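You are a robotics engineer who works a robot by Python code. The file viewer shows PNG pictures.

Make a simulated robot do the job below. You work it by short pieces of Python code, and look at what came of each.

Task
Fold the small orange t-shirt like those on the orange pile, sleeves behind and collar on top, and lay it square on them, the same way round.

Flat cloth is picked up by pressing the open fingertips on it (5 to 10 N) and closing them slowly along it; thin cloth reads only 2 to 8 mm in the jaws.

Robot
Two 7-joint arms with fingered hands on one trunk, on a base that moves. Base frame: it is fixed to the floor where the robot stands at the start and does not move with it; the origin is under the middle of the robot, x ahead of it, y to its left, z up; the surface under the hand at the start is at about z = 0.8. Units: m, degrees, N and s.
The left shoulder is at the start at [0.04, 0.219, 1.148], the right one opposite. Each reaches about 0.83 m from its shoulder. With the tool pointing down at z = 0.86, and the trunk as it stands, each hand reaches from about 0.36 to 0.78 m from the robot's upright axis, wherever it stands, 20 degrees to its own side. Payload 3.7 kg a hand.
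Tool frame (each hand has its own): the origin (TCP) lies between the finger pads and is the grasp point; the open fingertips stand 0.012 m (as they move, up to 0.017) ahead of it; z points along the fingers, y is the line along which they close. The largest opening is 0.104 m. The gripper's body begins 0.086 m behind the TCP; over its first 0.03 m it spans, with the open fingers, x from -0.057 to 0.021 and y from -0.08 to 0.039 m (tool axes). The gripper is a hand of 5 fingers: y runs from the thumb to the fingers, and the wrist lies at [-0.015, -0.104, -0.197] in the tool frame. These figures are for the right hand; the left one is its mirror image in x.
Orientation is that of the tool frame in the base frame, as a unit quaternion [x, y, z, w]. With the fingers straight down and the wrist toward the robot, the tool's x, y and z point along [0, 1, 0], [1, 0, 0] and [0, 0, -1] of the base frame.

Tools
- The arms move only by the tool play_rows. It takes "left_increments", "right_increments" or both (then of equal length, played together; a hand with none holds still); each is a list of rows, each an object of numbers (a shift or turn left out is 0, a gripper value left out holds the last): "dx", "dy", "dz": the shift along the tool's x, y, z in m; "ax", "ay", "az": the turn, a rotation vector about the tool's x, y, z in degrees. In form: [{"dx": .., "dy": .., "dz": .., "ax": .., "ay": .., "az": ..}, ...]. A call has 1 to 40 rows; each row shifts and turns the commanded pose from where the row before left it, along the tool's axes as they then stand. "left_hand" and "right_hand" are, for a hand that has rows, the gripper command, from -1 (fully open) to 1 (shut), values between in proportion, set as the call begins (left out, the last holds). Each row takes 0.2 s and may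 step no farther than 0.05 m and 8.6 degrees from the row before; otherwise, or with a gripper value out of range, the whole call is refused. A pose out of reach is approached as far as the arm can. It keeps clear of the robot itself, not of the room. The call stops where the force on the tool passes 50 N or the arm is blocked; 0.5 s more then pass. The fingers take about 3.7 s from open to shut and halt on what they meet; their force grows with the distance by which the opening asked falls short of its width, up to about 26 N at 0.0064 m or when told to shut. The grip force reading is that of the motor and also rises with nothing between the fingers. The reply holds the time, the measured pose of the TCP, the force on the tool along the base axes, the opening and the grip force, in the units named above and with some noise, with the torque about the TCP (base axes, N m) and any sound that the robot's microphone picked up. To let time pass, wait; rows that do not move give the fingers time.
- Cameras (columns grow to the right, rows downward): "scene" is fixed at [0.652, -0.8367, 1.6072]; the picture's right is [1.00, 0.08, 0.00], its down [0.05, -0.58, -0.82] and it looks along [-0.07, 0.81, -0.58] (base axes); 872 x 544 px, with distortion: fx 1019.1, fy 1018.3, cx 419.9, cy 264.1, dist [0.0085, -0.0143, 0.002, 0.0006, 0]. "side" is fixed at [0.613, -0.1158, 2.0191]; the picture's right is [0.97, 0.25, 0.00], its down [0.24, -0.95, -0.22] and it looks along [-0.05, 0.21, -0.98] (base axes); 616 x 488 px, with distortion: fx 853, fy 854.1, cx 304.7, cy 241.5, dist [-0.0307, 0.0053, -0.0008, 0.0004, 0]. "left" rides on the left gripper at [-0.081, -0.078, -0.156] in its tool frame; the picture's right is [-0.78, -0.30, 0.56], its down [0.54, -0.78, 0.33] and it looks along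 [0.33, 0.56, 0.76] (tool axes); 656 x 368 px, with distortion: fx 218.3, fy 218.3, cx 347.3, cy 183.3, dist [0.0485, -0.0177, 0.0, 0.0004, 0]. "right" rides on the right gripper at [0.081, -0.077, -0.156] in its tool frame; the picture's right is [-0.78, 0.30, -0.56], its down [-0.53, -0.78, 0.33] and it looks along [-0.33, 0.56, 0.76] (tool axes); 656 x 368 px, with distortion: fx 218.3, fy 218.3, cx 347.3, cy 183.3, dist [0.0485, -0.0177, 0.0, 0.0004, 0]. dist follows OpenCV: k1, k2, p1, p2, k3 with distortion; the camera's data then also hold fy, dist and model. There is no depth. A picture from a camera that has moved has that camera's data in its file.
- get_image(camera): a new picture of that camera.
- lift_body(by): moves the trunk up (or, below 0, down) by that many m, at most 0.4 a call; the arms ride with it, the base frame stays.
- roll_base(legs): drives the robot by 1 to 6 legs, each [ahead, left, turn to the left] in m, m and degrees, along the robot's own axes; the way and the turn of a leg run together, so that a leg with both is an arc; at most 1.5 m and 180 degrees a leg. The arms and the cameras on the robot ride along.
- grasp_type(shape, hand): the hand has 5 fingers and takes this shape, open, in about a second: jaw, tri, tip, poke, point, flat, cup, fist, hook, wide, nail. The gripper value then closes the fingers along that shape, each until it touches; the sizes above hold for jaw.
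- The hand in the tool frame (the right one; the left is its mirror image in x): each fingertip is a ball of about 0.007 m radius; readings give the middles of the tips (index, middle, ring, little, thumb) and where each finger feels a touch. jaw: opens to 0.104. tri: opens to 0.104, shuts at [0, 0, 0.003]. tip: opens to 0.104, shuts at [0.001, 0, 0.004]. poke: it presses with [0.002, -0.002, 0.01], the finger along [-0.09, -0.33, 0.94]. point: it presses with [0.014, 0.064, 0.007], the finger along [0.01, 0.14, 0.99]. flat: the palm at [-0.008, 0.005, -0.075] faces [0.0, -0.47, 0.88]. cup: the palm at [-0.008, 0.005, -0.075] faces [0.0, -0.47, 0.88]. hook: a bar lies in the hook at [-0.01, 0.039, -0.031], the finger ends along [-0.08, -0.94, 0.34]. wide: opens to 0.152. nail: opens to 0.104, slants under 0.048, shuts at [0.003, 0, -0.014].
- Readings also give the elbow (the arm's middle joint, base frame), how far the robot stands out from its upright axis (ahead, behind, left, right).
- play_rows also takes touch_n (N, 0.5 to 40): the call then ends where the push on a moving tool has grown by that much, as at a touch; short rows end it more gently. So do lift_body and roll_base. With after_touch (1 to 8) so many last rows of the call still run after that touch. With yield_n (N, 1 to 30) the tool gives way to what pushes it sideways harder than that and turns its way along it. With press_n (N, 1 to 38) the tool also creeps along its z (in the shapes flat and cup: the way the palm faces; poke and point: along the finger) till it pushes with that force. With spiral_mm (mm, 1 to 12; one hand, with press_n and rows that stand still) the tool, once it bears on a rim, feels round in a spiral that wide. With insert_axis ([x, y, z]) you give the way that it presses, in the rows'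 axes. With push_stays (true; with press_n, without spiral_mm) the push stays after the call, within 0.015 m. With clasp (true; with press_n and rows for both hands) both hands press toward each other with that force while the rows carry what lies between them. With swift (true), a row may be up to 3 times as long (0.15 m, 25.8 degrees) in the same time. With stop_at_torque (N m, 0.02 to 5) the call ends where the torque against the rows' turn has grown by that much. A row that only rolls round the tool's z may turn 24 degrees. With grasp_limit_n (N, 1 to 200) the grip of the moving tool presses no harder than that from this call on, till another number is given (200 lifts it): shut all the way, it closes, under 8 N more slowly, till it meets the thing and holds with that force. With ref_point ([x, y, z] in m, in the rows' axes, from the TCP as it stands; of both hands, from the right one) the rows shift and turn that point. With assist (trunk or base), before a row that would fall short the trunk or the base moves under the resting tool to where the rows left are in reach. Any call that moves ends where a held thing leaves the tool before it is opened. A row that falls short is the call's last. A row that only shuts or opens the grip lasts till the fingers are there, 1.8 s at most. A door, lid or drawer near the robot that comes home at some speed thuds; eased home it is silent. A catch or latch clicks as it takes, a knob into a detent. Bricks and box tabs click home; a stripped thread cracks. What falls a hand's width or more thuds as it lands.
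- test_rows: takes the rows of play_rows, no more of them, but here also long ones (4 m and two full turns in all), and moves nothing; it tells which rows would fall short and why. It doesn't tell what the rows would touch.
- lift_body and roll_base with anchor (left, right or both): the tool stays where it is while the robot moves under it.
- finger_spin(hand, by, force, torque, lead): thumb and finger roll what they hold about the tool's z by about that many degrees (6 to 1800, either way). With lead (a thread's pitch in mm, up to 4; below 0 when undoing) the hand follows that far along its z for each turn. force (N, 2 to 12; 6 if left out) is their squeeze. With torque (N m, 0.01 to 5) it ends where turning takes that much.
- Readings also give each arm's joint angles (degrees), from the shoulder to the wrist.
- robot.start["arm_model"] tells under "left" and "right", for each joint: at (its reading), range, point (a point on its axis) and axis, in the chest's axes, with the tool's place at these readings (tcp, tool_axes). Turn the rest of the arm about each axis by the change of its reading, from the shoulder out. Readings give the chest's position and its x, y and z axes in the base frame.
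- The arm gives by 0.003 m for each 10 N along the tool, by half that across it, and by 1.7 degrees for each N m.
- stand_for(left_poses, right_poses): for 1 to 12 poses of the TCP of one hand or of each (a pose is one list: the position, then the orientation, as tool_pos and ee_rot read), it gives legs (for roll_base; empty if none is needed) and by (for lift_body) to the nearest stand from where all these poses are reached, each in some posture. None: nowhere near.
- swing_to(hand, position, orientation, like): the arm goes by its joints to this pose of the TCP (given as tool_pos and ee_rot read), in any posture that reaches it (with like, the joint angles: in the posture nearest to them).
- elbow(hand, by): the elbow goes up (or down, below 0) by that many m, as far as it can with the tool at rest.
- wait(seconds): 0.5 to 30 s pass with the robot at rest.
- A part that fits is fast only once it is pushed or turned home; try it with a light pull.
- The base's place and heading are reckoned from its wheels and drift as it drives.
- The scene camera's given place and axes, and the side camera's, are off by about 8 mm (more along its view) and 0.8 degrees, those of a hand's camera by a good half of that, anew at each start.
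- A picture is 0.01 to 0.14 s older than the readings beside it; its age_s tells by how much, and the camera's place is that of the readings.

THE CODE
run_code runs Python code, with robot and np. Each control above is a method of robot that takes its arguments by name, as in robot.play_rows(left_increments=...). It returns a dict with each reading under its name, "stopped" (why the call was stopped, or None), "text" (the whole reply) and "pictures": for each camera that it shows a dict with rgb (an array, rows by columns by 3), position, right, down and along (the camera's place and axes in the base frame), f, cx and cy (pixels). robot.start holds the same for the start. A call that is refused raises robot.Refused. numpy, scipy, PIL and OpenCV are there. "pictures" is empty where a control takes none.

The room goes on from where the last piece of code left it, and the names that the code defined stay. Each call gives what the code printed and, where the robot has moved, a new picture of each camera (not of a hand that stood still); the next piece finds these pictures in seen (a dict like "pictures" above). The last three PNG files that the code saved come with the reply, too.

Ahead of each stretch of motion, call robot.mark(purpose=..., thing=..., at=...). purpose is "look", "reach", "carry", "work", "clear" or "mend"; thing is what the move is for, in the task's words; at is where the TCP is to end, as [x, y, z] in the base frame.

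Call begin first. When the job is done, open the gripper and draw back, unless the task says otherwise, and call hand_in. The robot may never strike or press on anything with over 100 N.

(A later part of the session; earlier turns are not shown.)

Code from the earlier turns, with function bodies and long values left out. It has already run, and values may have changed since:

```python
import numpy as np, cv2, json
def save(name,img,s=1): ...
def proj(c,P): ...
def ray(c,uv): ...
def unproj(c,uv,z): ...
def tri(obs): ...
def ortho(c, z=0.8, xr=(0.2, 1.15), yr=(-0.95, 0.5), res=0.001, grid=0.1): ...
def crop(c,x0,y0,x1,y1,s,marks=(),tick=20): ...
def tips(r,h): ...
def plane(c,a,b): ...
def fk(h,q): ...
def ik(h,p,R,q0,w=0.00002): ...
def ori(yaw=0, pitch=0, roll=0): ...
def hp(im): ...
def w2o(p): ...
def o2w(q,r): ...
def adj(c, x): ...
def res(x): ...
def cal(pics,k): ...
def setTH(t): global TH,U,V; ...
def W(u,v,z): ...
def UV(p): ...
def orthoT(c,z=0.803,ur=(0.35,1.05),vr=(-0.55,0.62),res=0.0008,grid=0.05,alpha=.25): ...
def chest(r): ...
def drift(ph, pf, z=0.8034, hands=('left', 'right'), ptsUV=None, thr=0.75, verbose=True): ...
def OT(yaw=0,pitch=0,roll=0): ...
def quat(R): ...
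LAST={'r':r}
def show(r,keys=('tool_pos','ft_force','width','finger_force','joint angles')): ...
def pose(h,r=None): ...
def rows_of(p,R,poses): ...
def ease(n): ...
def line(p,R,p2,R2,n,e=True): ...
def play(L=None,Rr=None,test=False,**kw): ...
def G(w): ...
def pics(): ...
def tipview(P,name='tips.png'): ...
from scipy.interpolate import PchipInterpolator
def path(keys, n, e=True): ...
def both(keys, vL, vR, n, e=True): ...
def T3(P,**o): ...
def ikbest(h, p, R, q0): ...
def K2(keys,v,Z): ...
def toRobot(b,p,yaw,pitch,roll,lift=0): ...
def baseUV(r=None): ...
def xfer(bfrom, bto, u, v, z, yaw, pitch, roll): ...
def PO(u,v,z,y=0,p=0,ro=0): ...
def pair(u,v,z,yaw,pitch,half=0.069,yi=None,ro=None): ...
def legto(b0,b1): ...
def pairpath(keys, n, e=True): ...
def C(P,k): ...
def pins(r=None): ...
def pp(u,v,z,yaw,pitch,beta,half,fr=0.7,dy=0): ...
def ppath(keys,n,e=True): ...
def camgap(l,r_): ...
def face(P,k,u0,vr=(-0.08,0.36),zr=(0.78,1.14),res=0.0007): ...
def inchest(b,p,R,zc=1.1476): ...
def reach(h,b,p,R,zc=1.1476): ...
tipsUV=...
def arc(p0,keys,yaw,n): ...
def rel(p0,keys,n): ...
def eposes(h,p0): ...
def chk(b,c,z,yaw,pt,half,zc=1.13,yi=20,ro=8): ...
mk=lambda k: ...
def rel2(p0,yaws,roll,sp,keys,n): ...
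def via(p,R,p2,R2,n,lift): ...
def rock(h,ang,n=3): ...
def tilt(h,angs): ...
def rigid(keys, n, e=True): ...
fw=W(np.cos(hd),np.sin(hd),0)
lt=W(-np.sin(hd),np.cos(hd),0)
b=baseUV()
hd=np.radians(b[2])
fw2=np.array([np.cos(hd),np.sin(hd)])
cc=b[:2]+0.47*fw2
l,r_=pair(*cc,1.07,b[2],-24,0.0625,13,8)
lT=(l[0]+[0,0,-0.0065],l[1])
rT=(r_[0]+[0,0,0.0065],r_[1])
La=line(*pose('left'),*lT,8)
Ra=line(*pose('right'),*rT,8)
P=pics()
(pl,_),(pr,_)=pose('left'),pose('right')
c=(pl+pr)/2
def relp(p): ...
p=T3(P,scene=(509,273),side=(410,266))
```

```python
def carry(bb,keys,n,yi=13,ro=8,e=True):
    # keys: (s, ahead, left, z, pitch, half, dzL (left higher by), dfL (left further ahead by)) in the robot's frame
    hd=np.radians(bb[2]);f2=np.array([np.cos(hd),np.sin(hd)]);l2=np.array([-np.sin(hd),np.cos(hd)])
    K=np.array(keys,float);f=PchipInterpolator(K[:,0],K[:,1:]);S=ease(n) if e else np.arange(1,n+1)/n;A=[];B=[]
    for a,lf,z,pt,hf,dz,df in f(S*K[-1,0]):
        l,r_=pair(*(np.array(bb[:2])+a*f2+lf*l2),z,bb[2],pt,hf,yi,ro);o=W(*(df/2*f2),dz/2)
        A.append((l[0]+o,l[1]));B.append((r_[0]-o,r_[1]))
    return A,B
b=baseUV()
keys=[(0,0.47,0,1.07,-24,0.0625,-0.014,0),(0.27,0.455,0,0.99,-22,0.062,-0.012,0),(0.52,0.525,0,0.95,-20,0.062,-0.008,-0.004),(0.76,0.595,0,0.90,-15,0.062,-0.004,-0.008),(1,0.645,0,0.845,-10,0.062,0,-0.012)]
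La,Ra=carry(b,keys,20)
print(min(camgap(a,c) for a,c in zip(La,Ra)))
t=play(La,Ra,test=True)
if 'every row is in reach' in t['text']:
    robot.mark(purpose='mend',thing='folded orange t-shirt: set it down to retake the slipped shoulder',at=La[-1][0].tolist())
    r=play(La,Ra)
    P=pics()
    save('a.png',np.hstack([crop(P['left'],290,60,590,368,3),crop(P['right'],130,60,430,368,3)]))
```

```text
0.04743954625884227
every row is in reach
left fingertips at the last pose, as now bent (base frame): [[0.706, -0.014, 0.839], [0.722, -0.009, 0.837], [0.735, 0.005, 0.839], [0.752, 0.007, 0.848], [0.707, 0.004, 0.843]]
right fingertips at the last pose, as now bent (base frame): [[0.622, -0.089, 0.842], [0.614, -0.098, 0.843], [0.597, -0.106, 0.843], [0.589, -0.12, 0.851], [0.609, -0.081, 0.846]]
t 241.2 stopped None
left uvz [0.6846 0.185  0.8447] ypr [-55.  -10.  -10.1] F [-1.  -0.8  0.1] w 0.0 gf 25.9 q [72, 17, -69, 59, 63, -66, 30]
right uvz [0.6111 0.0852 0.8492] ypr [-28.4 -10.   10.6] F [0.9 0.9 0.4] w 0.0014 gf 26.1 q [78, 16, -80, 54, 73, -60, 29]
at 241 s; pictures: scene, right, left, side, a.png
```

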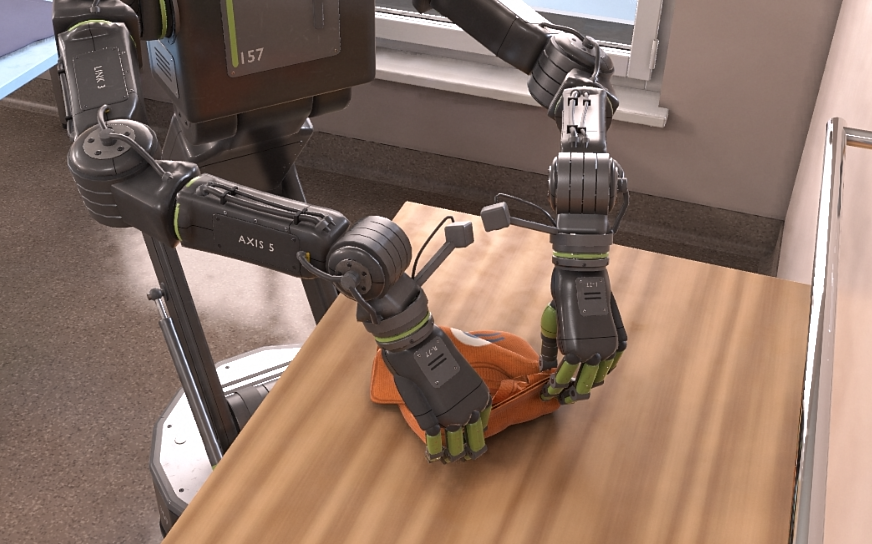

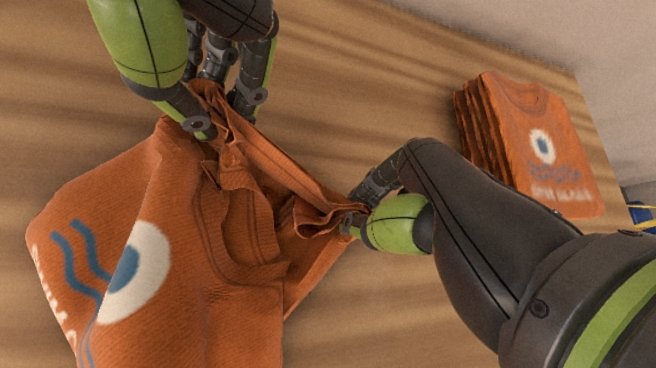

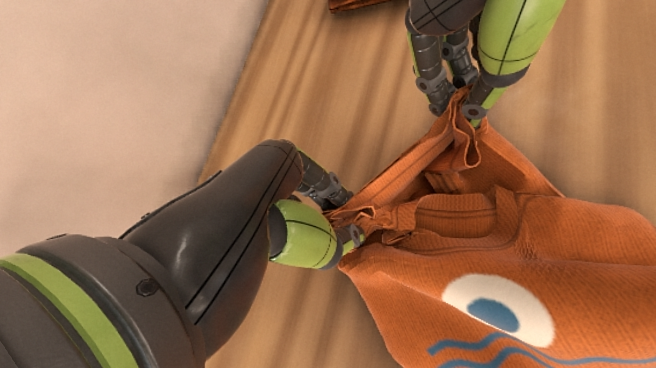

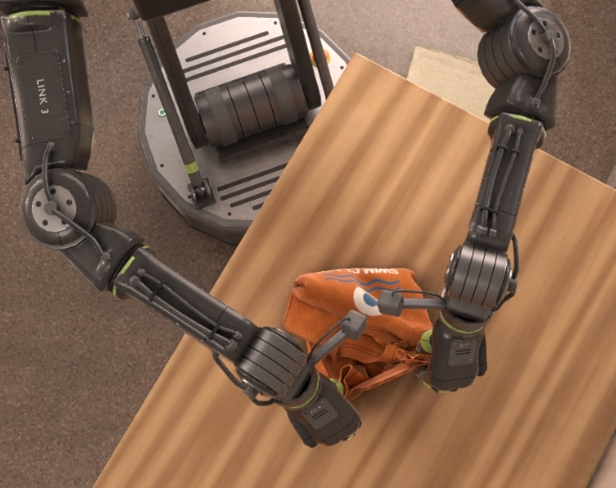

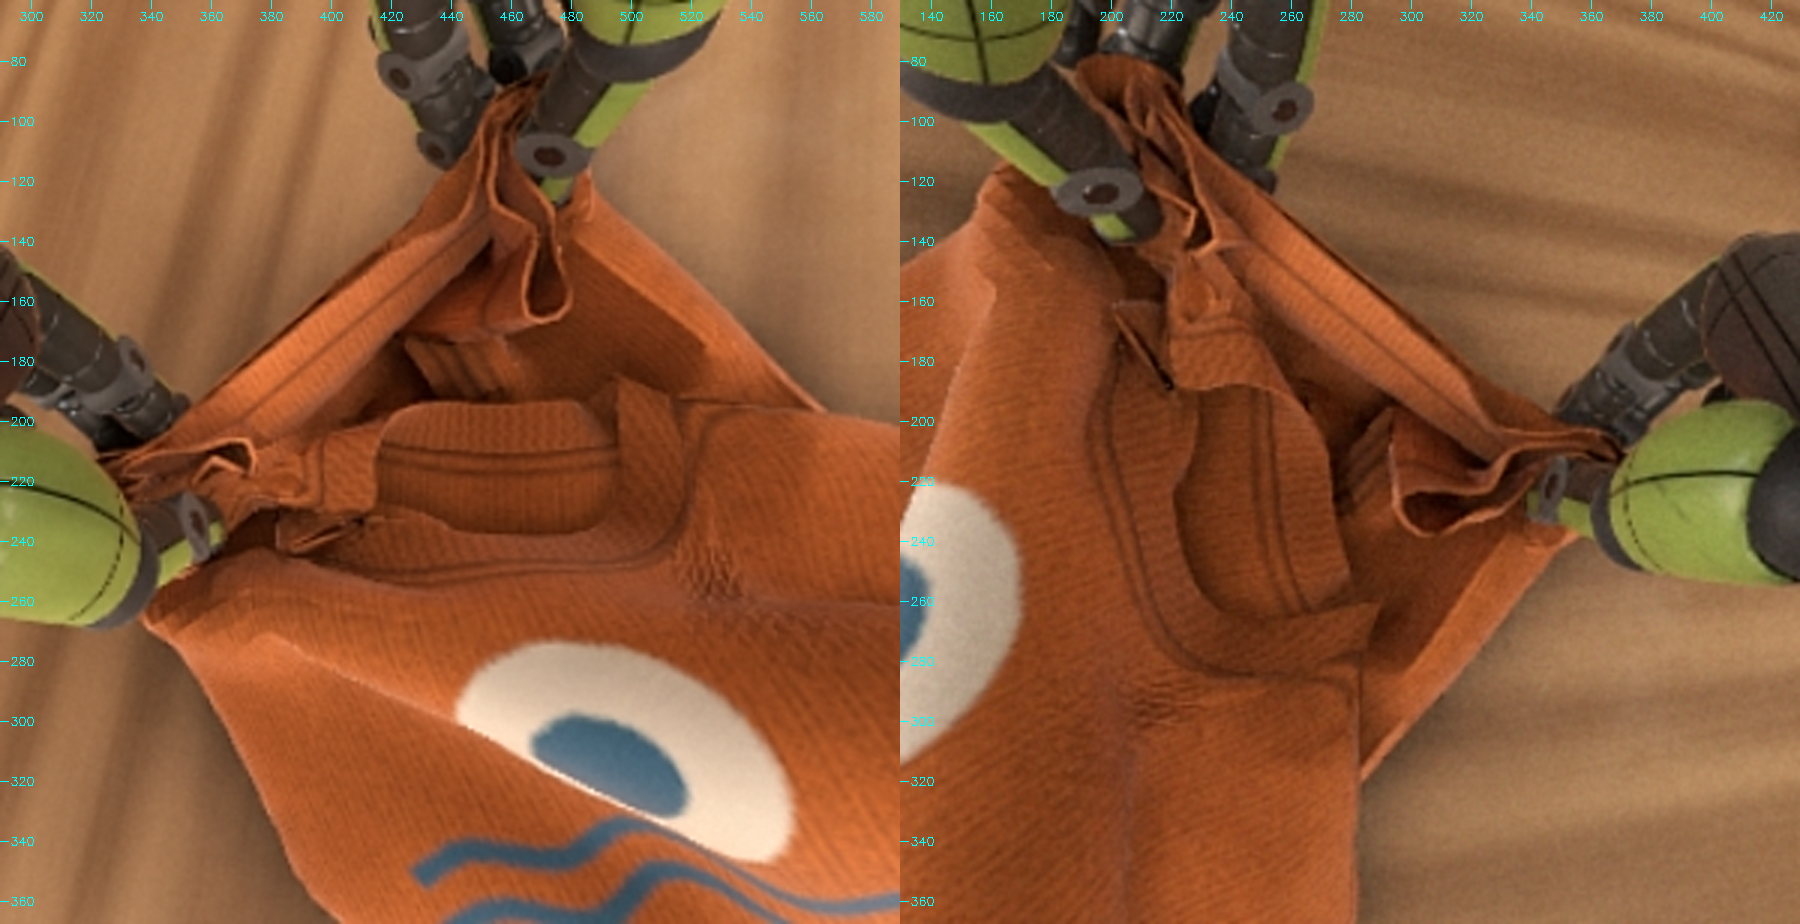

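```python
def orthoR(k,z,ar,lr,res,bb=None,tips=True,pts=()):
    bb=baseUV() if bb is None else bb;hd=np.radians(bb[2]);f3=W(np.cos(hd),np.sin(hd),0);l3=W(-np.sin(hd),np.cos(hd),0);o=W(bb[0],bb[1],0)
    As=np.arange(ar[1],ar[0],-res);Ls=np.arange(lr[1],lr[0],-res);Lg,Ag=np.meshgrid(Ls,As);c=C(P,k)
    uv=proj(c,o+Ag[...,None]*f3+Lg[...,None]*l3+[0,0,z]).astype(np.float32);im=cv2.remap(c['rgb'],uv[...,0],uv[...,1],cv2.INTER_CUBIC).copy();ov=im.copy()
    for x in np.arange(np.ceil(ar[0]/.05)*.05,ar[1],.05):
        y=int(round((ar[1]-x)/res));cv2.line(ov,(0,y),(im.shape[1],y),(0,255,255),1);cv2.putText(im,'%.2f'%x,(2,y-2),0,.42,(0,255,255),1);cv2.putText(ov,'%.2f'%x,(2,y-2),0,.42,(0,255,255),1)
    for x in np.arange(np.ceil(lr[0]/.05)*.05,lr[1],.05):
        y=int(round((lr[1]-x)/res));cv2.line(ov,(y,0),(y,im.shape[0]),(0,255,255),1);cv2.putText(im,'%.2f'%x,(y+2,12),0,.42,(0,255,255),1);cv2.putText(ov,'%.2f'%x,(y+2,12),0,.42,(0,255,255),1)
    im=cv2.addWeighted(im,.75,ov,.25,0)
    if tips:
        for h in('left','right'):
            for t in tipsUV(h):
                q=W(*t)-o;cv2.circle(im,(int((lr[1]-q@l3)/res),int((ar[1]-q@f3)/res)),int(0.007/res),(0,0,255),1)
    for q in pts: cv2.drawMarker(im,(int((lr[1]-q[1])/res),int((ar[1]-q[0])/res)),(255,0,255),cv2.MARKER_CROSS,12,1)
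    return im
def RF(p,bb=None):
    bb=baseUV() if bb is None else bb;hd=np.radians(bb[2]);q=np.asarray(p)-W(bb[0],bb[1],0);return np.array([q@W(np.cos(hd),np.sin(hd),0),q@W(-np.sin(hd),np.cos(hd),0),q[2]])
def FR(a,l,z,bb=None):
    bb=baseUV() if bb is None else bb;hd=np.radians(bb[2]);return W(bb[0]+a*np.cos(hd)-l*np.sin(hd),bb[1]+a*np.sin(hd)+l*np.cos(hd),z)
save('a.png',np.hstack([orthoR('side',0.82,(0.40,0.72),(-0.18,0.15),0.0005),orthoR('left',0.82,(0.40,0.72),(-0.18,0.15),0.0005)]))
save('b.png',np.hstack([crop(P['scene'],350,300,590,470,4),crop(P['side'],265,250,465,420,4)]))
for nm,o in [('collar tip2',dict(left=(496,185),right=(288,261))),('neck base2',dict(left=(517,194),right=(283,287))),('logo',dict(left=(493,314),right=(121,267)))]:
    print(nm,RF(T3(P,**o)).round(3))
```

```text
[0.5813 0.1297 0.8189] [[-2.2, -1.3], [-1.1, 2.0]]
collar tip2 [ 0.599 -0.049  0.819]
[0.5603 0.1306 0.7975] [[0.7, 0.3], [0.3, -0.7]]
neck base2 [ 0.583 -0.062  0.797]
[0.5899 0.2155 0.874 ] [[-4.0, -3.7], [-4.1, 4.0]]
logo [0.548 0.021 0.874]
at 241 s; pictures: a.png, b.png
```

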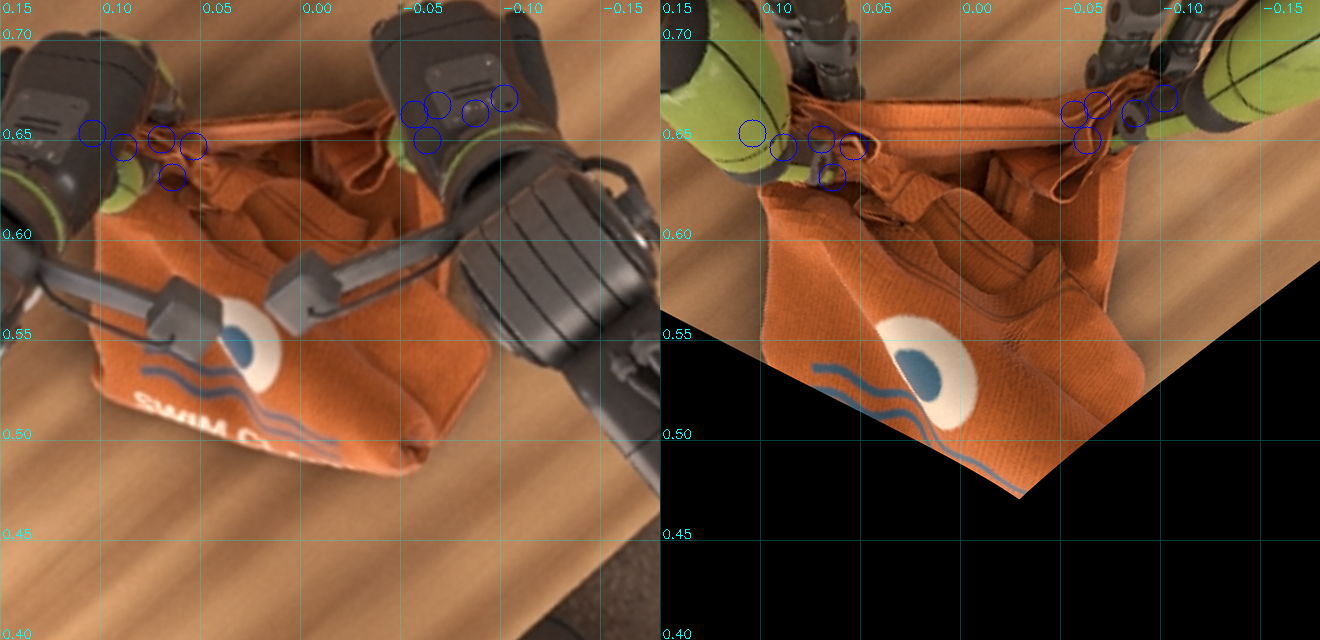

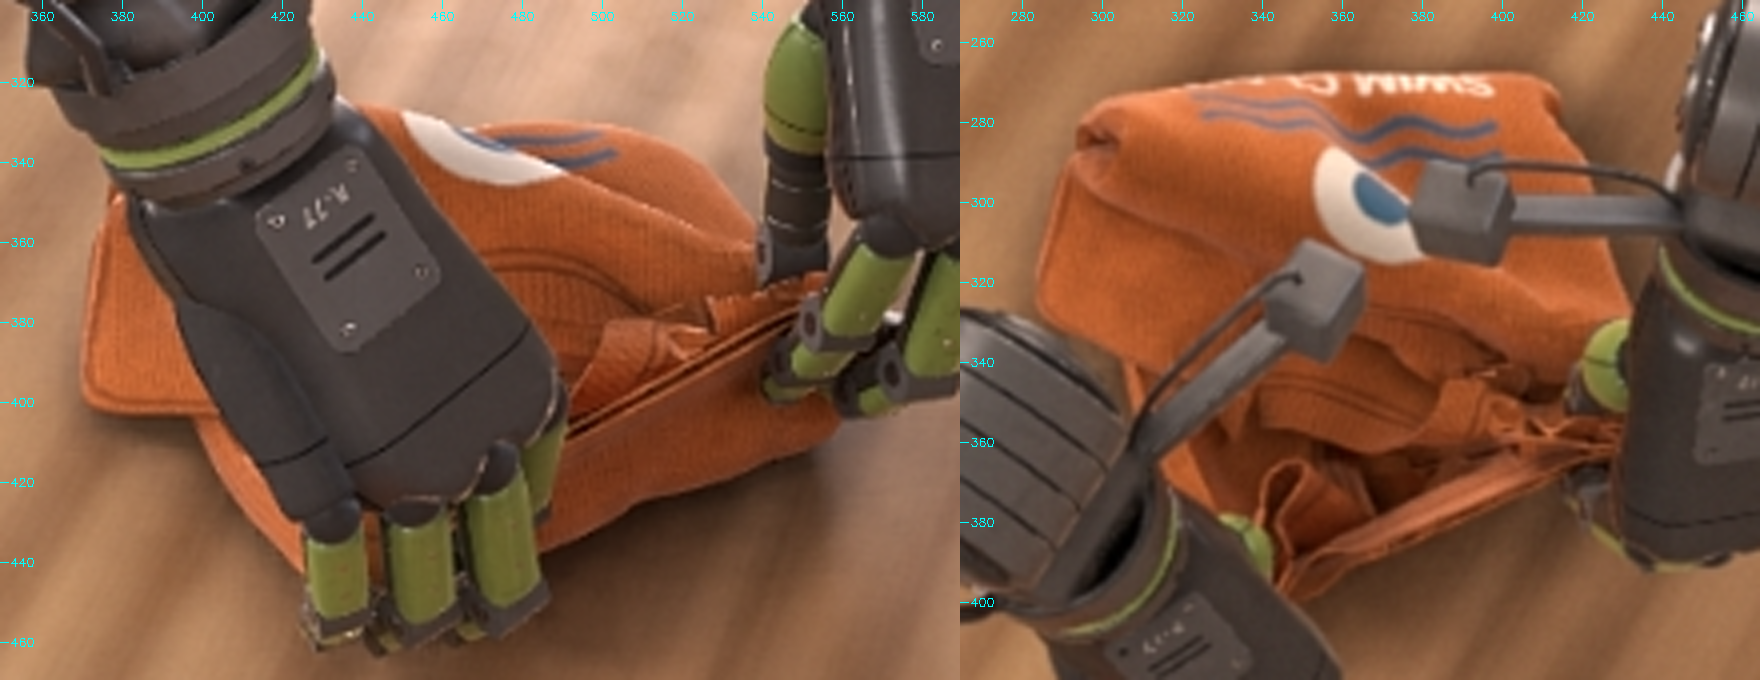

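```python
b=baseUV()
La,Ra=carry(b,[(0,0.645,0,0.845,-10,0.062,0,-0.012),(1,0.678,0,0.822,-12,0.062,0,-0.012)],5)
t=play(La,Ra,test=True)
if 'every row is in reach' in t['text']:
    r=play(La,Ra)
    def pathR(keys,n,e=True):
        bb=baseUV();return path([(s,*UV(FR(a,l,z,bb)),yw+bb[2],pt,ro) for s,a,l,z,yw,pt,ro in keys],n,e)
    p0=RF(pose('right')[0]);print(p0)
    Rb=pathR([(0,*p0,13,-12,10.6),(0.45,p0[0]+0.008,p0[1]-0.003,p0[2]+0.005,15,-5,10),(0.75,p0[0]+0.028,p0[1]-0.008,p0[2]+0.010,18,4,9),(1,p0[0]+0.034,p0[1]-0.02,p0[2]+0.035,22,6,8)],10,False)
    Rb+=pathR([(0,p0[0]+0.034,p0[1]-0.02,p0[2]+0.035,22,6,8),(0.4,0.665,-0.12,0.885,35,4,6),(1,0.60,-0.125,0.88,50,0,4)],10)
    g=min(camgap(pose('left'),c) for c in Rb);print(g)
    t=play(None,Rb,test=True)
    if 'every row is in reach' in t['text'] and g>0.044:
        r=play(None,Rb,right_hand=G(0.03))
    P=pics()
    save('a.png',np.hstack([orthoR('side',0.812,(0.42,0.74),(-0.18,0.15),0.0005),orthoR('left',0.812,(0.42,0.74),(-0.18,0.15),0.0005),orthoR('right',0.812,(0.42,0.74),(-0.18,0.15),0.0005)]))
```

```text
every row is in reach
left fingertips at the last pose, as now bent (base frame): [[0.724, -0.042, 0.816], [0.74, -0.036, 0.814], [0.753, -0.022, 0.816], [0.771, -0.02, 0.825], [0.725, -0.023, 0.821]]
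right fingertips at the last pose, as now bent (base frame): [[0.64, -0.116, 0.82], [0.632, -0.126, 0.819], [0.615, -0.133, 0.82], [0.607, -0.147, 0.829], [0.627, -0.109, 0.824]]
t 243.5 stopped None
left uvz [0.7095 0.1633 0.822 ] ypr [-54.7 -11.3 -11. ] F [-1.8 -0.8  1.7] w 0.0 gf 26.1 q [74, 8, -67, 38, 67, -62, 18]
right uvz [0.6356 0.0628 0.8268] ypr [-28.4 -11.3  10.5] F [1.1 1.4 0.5] w 0.0014 gf 26.3 q [78, 4, -76, 27, 78, -58, 12]
[ 0.68409738 -0.0626286   0.8268    ]
0.04876713141564872
every row is in reach
right fingertips at the last pose, as now bent (base frame): [[0.546, -0.072, 0.876], [0.545, -0.084, 0.877], [0.536, -0.101, 0.878], [0.536, -0.116, 0.889], [0.531, -0.074, 0.877]]
t 248.6 stopped None
left uvz [0.7094 0.1632 0.822 ] ypr [-54.7 -11.3 -11. ] F [-0.8  0.3  1.7] w 0.0 gf 25.9 q [74, 8, -67, 37, 67, -62, 18]
right uvz [0.5327 0.0733 0.8808] ypr [ 8.2 -0.   4.5] F [ 0.3 -0.2  0.1] w 0.0314 gf 0.0 q [74, 34, -71, 73, 88, -60, -15]
at 249 s; pictures: scene, right, left, side, a.png
```

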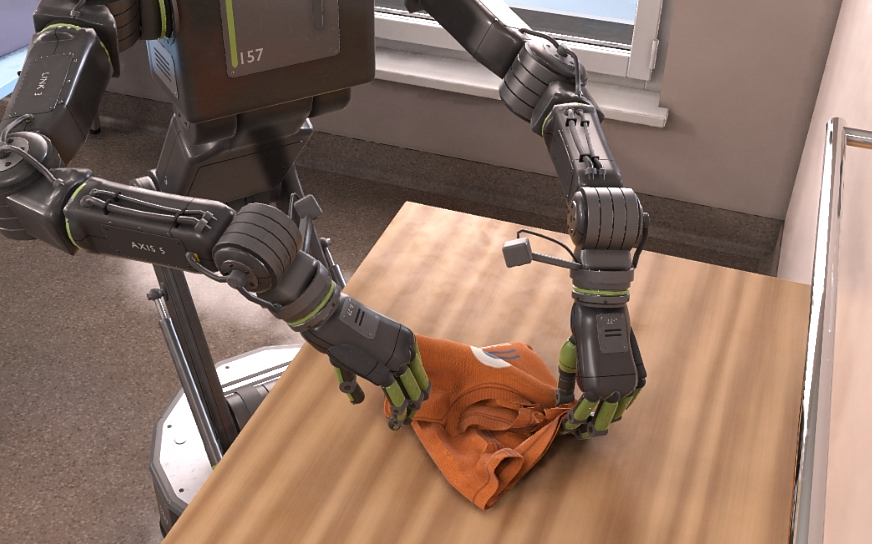

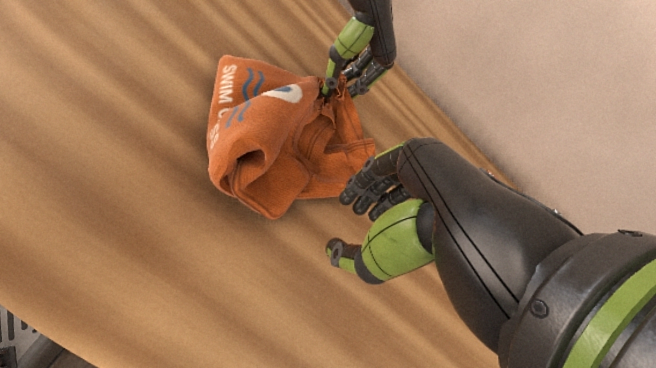

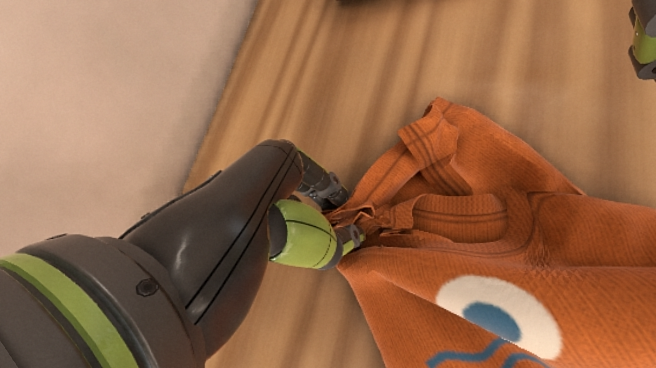

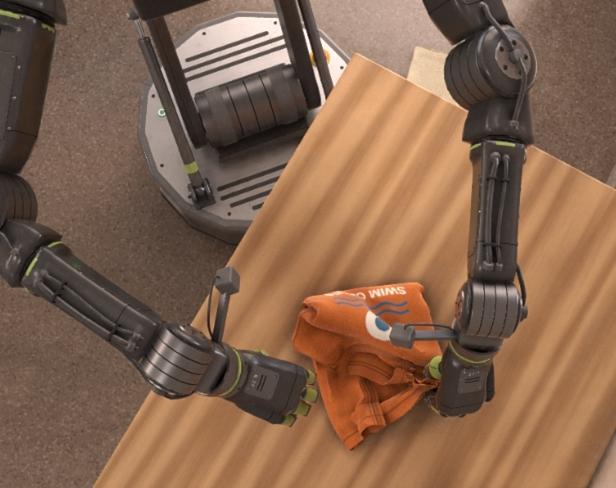

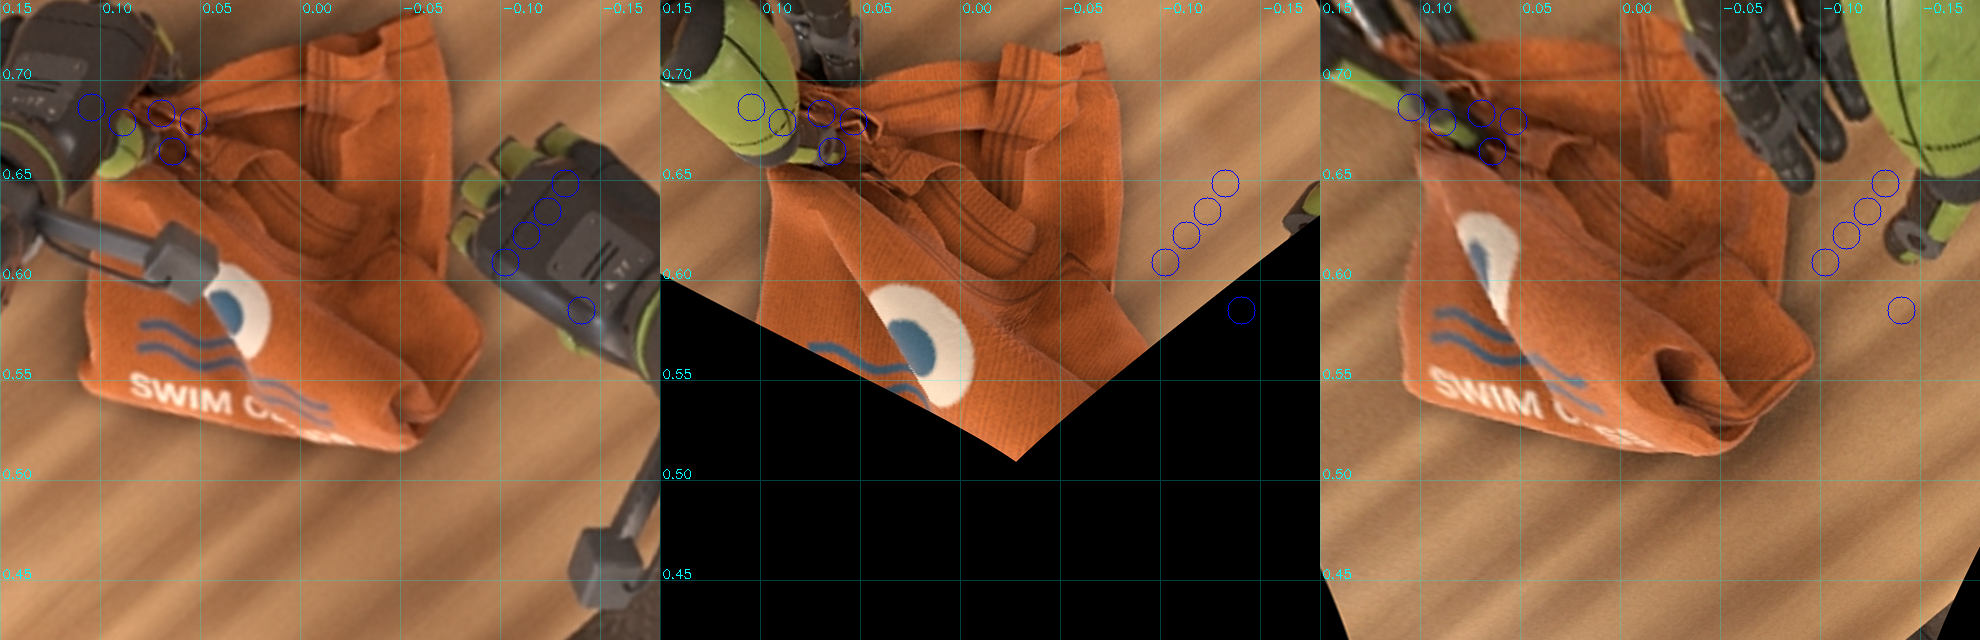

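```python
save('a.png',crop(P['right'],195,40,395,240,5))
save('b.png',np.hstack([crop(P['side'],280,270,450,460,5),crop(P['scene'],370,320,590,520,4.75)]))
```

```text
at 249 s; pictures: a.png, b.png
```

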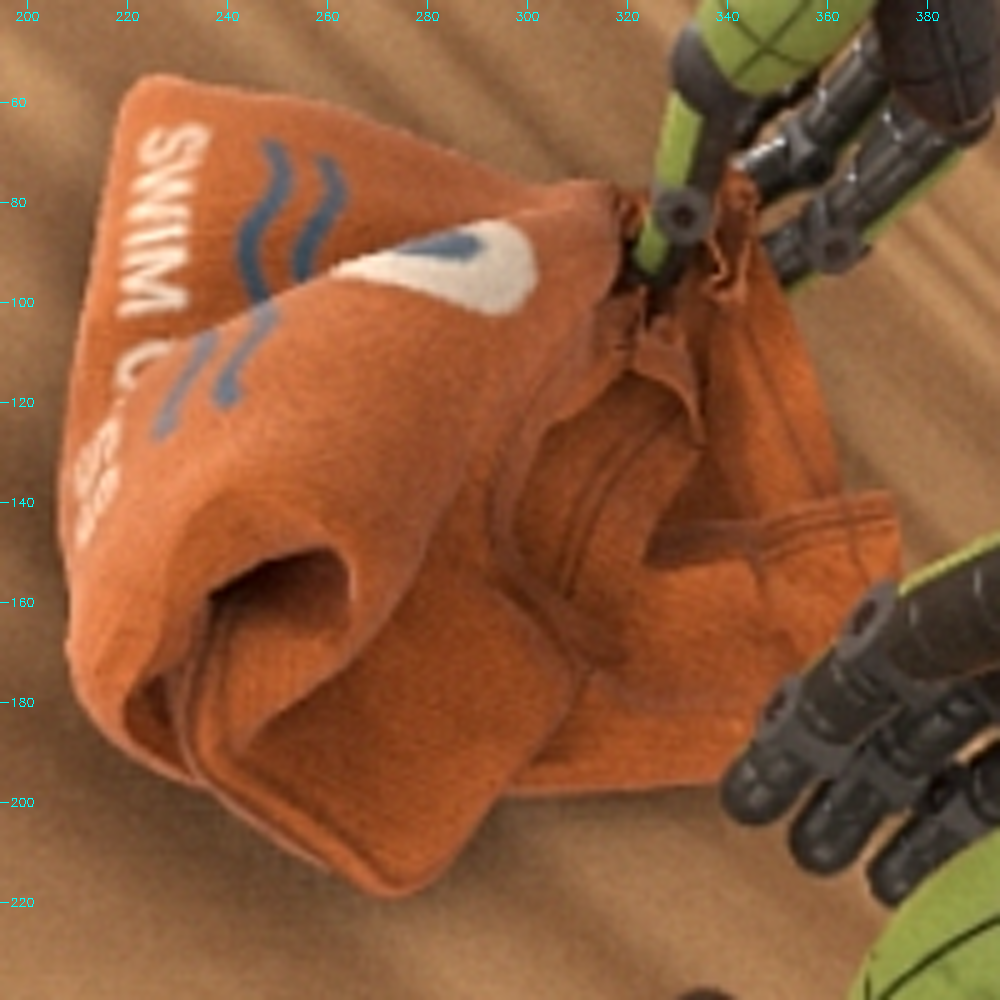

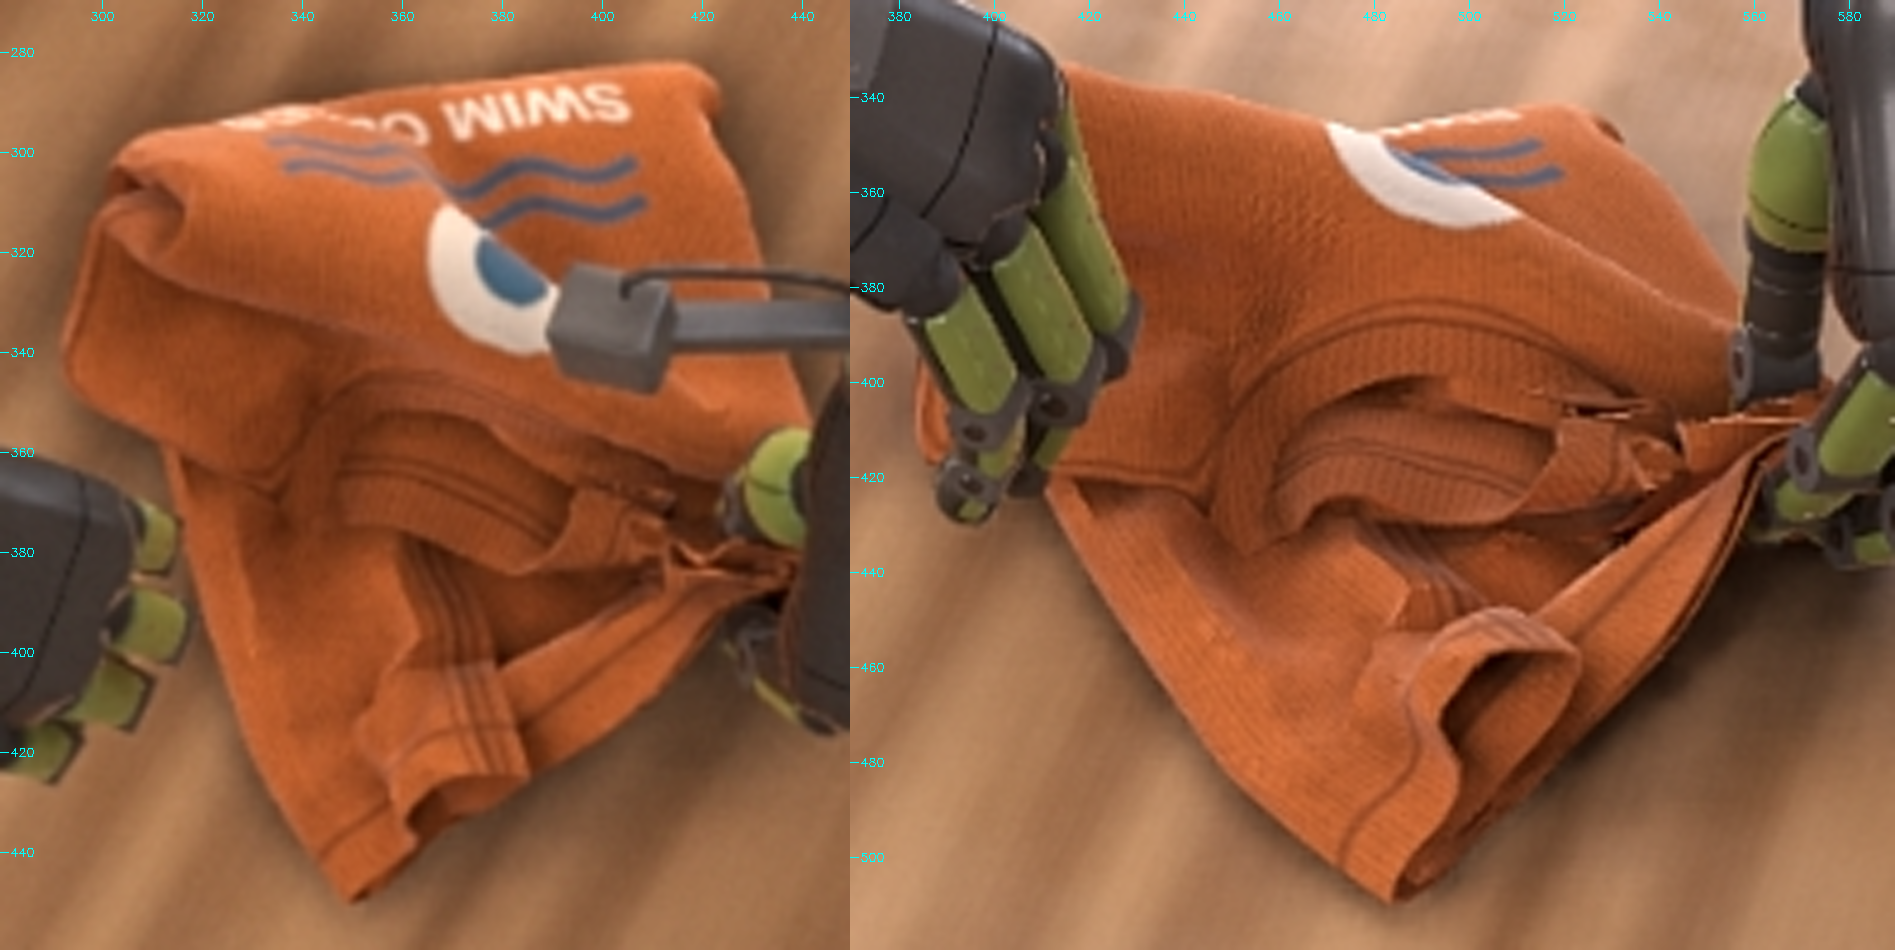

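```python
for nm,o in [('corner',dict(right=(273,218),side=(292.5,343),scene=(385,411))),('neck base2',dict(right=(311,173),side=(333,368),scene=(445,421),left=(541,194))),('collar tip2',dict(right=(320,173),side=(342,378),scene=(453,436),left=(525,191))),
 ('bulge end',dict(right=(265,158),side=(317,313))),('side edge',dict(right=(233,192),side=(299,314))),('cross',dict(right=(296,199),side=(311,358),scene=(411,421),left=(583,194))),('hem corner2',dict(side=(350,450),scene=(484,509),left=(438,98))),('fold L',dict(right=(222,55),side=(421,284))),('fold R',dict(right=(208,170),side=(302,303)))]:
    print(nm,RF(T3(P,**o)).round(3))
```

```text
[0.5283 0.1195 0.8046] [[2.4, -3.4], [-1.1, -2.2], [-1.6, 2.0]]
corner [ 0.566 -0.091  0.805]
[0.5935 0.1177 0.8182] [[2.2, -2.9], [-2.3, -3.6], [-7.0, -0.8], [-18.8, -2.0]]
neck base2 [ 0.616 -0.05   0.818]
[0.6059 0.1111 0.8092] [[-0.4, -3.2], [-6.0, -4.6], [-6.5, -2.9], [-27.3, -6.7]]
collar tip2 [ 0.63  -0.046  0.809]
[0.544  0.1623 0.8605] [[-3.6, -2.7], [-1.1, 2.4]]
bulge end [ 0.549 -0.049  0.86 ]
[0.5188 0.1605 0.8159] [[3.6, 2.0], [1.0, -2.4]]
side edge [ 0.532 -0.067  0.816]
[0.5606 0.1128 0.808 ] [[2.4, -3.7], [-2.3, -1.8], [-2.8, 1.2], [-5.5, 1.2]]
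cross [ 0.595 -0.075  0.808]
[0.6688 0.0299 0.802 ] [[-3.7, -2.4], [-5.5, -1.0], [-13.0, 1.4]]
hem corner2 [ 0.731 -0.065  0.802]
[0.648  0.2841 0.8067] [[1.3, 0.7], [0.0, -1.0]]
fold L [0.546 0.111 0.807]
[0.5145 0.1768 0.8464] [[11.4, 3.9], [0.7, -6.0]]
fold R [ 0.518 -0.058  0.846]
at 249 s; pictures: none, as the robot has not moved
```

```python
bb=baseUV();Rt=OT(22+bb[2],28,3);thumb=np.array([0,-0.030,0.0068])
tgt=FR(0.566,-0.0835,0.8107+0.018)-Rt@thumb
p0,R0_=pose('right')
Rb=via(p0,R0_,tgt,Rt,8,0.006)
print(min(camgap(pose('left'),c) for c in Rb))
t=play(None,Rb,test=True)
if 'every row is in reach' in t['text']:
    r=play(None,Rb,right_hand=G(0.046))
    P=pics()
    print([RF(W(*t)).round(4) for t in tipsUV('right')])
    save('a.png',np.hstack([orthoR('right',0.807,(0.49,0.66),(-0.14,0.0),0.00025),crop(P['scene'],350,340,470,453,6)[:679]]) if False else orthoR('right',0.807,(0.49,0.66),(-0.14,0.0),0.00025))
    save('b.png',crop(P['scene'],340,330,480,460,6))
```

```text
0.21068498802871072
every row is in reach
right fingertips at the last pose, as now bent (base frame): [[0.586, -0.043, 0.855], [0.577, -0.057, 0.855], [0.566, -0.069, 0.857], [0.555, -0.08, 0.868], [0.55, -0.025, 0.835]]
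t 250.6 stopped None
left uvz [0.7093 0.1634 0.8221] ypr [-54.7 -11.3 -11. ] F [-0.4  0.5  1.7] w 0.0 gf 25.7 q [74, 8, -67, 37, 67, -61, 18]
right uvz [0.5541 0.1168 0.8487] ypr [-19.5  28.1   2.8] F [0.4 0.1 0.4] w 0.0454 gf 0.1 q [48, 38, -63, 102, 15, -42, 51]
[array([ 0.6104, -0.0595,  0.8591]), array([ 0.617 , -0.0755,  0.8585]), array([ 0.6224, -0.0912,  0.8616]), array([ 0.6253, -0.1071,  0.8722]), array([ 0.5629, -0.0853,  0.8313])]
at 251 s; pictures: scene, right, side, a.png, b.png
```

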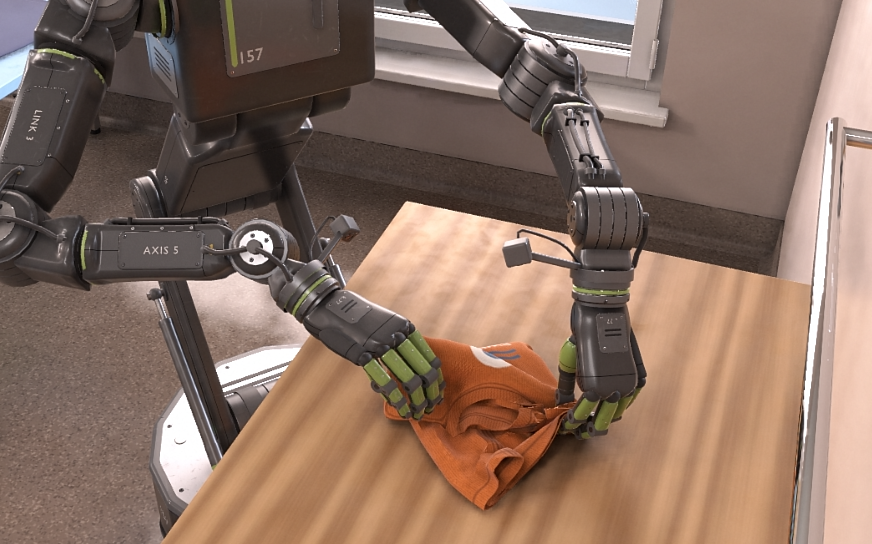

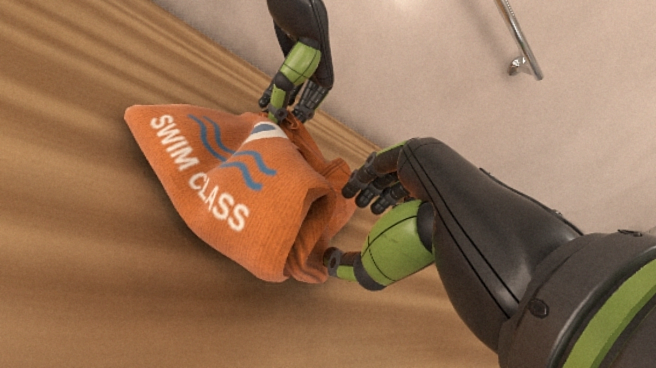

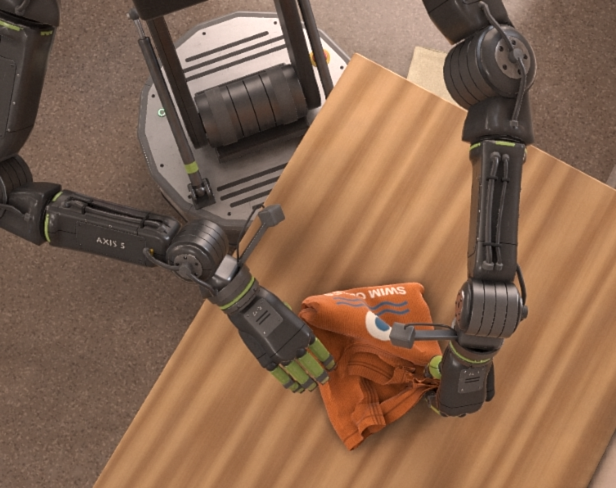

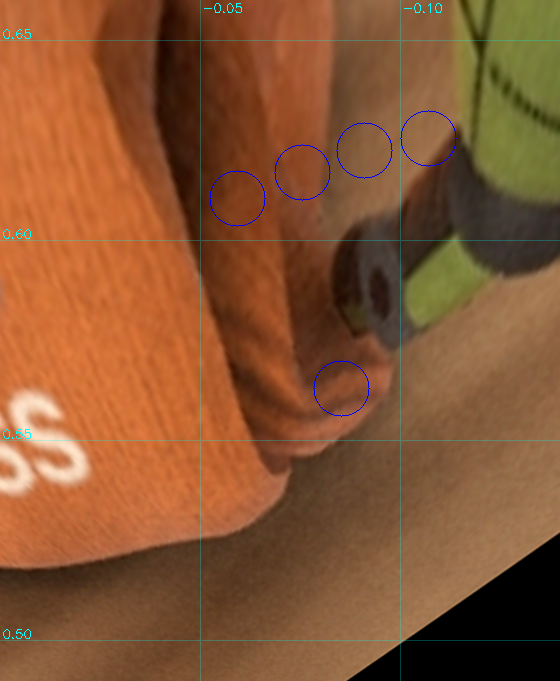

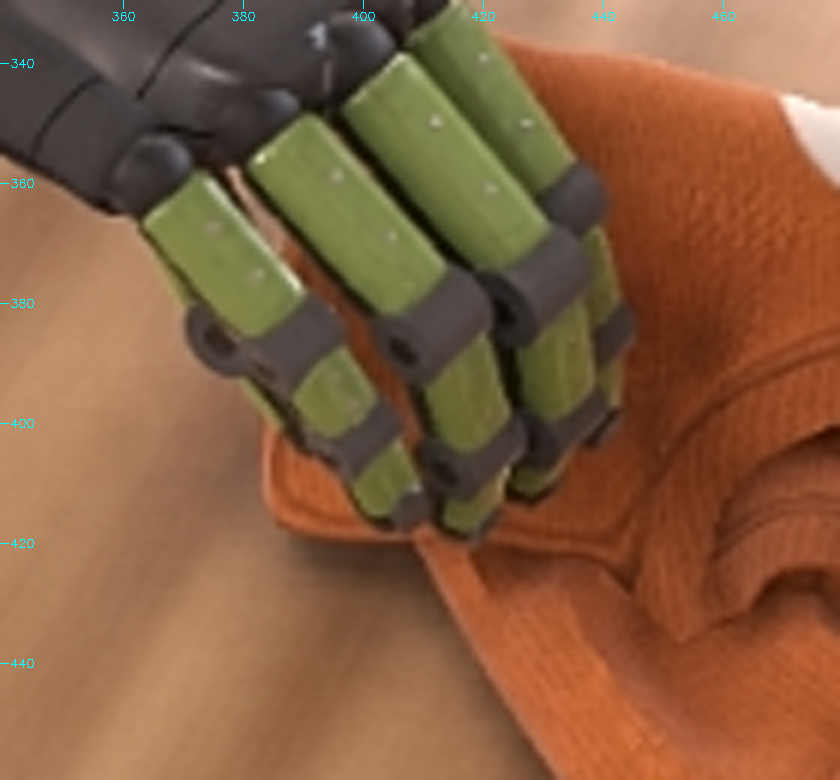

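```python
p0,R0_=pose('right');th=W(*tipsUV('right')[4])
r=play(None,line(p0,R0_,p0+FR(0.568,-0.0855,0.8175)-th,R0_,3))
down=lambda h:(pose(h)[1].T@[0,0,-1.]).tolist()
r=robot.play_rows(right_increments=[{}]*4,press_n=4,insert_axis=down('right'));show(r)
print([l for l in r['text'].split('\n') if 'touch' in l]);print(RF(W(*tipsUV('right')[4])))
p0,R0_=pose('right');o=FR(0,0,0)
seq=[(p0+FR(a,l,0)-o,R0_) for a,l in zip(*[PchipInterpolator([0,0.35,1],k)(ease(8)) for k in([0,0.018,0.06],[0,-0.010,-0.014])])]
r=play(None,seq,press_n=4,insert_axis=down('right'))
P=pics()
save('a.png',np.hstack([orthoR('left',0.812,(0.46,0.76),(-0.16,0.14),0.0005),orthoR('right',0.812,(0.46,0.76),(-0.16,0.14),0.0005)]))
```

```text
t 251.6 stopped None
left uvz [0.7093 0.1633 0.8221] ypr [-54.7 -11.3 -11. ] F [-0.3  0.6  1.6] w 0.0 gf 26.7 q [74, 8, -67, 37, 67, -61, 18]
right uvz [0.5582 0.1133 0.8347] ypr [-19.4  28.2   2.7] F [ 0.4 -0.2  0.5] w 0.0455 gf 0.0 q [47, 37, -63, 99, 14, -40, 51]
t 252.9 stopped None
left uvz [0.7093 0.1636 0.8222] ypr [-54.7 -11.3 -11. ] F [-0.4  0.3  1.6] w 0.0 gf 26.1 q [74, 8, -67, 37, 67, -61, 18]
right uvz [0.5581 0.1138 0.8297] ypr [-19.4  28.2   2.7] F [ 0.2 -0.   3. ] w 0.0445 gf 0.0 q [46, 36, -63, 99, 13, -39, 51]
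[]
[ 0.56952889 -0.08496965  0.81300938]
t 255.0 stopped None
left uvz [0.7093 0.1636 0.8222] ypr [-54.7 -11.3 -11. ] F [-0.4  0.4  1.6] w 0.0 gf 25.8 q [74, 8, -67, 37, 67, -61, 18]
right uvz [0.5937 0.0637 0.83  ] ypr [-19.2  28.    2.6] F [-0.3  1.2  4.2] w 0.0463 gf 0.1 q [54, 33, -66, 84, 23, -31, 44]
at 255 s; pictures: scene, right, side, a.png
```

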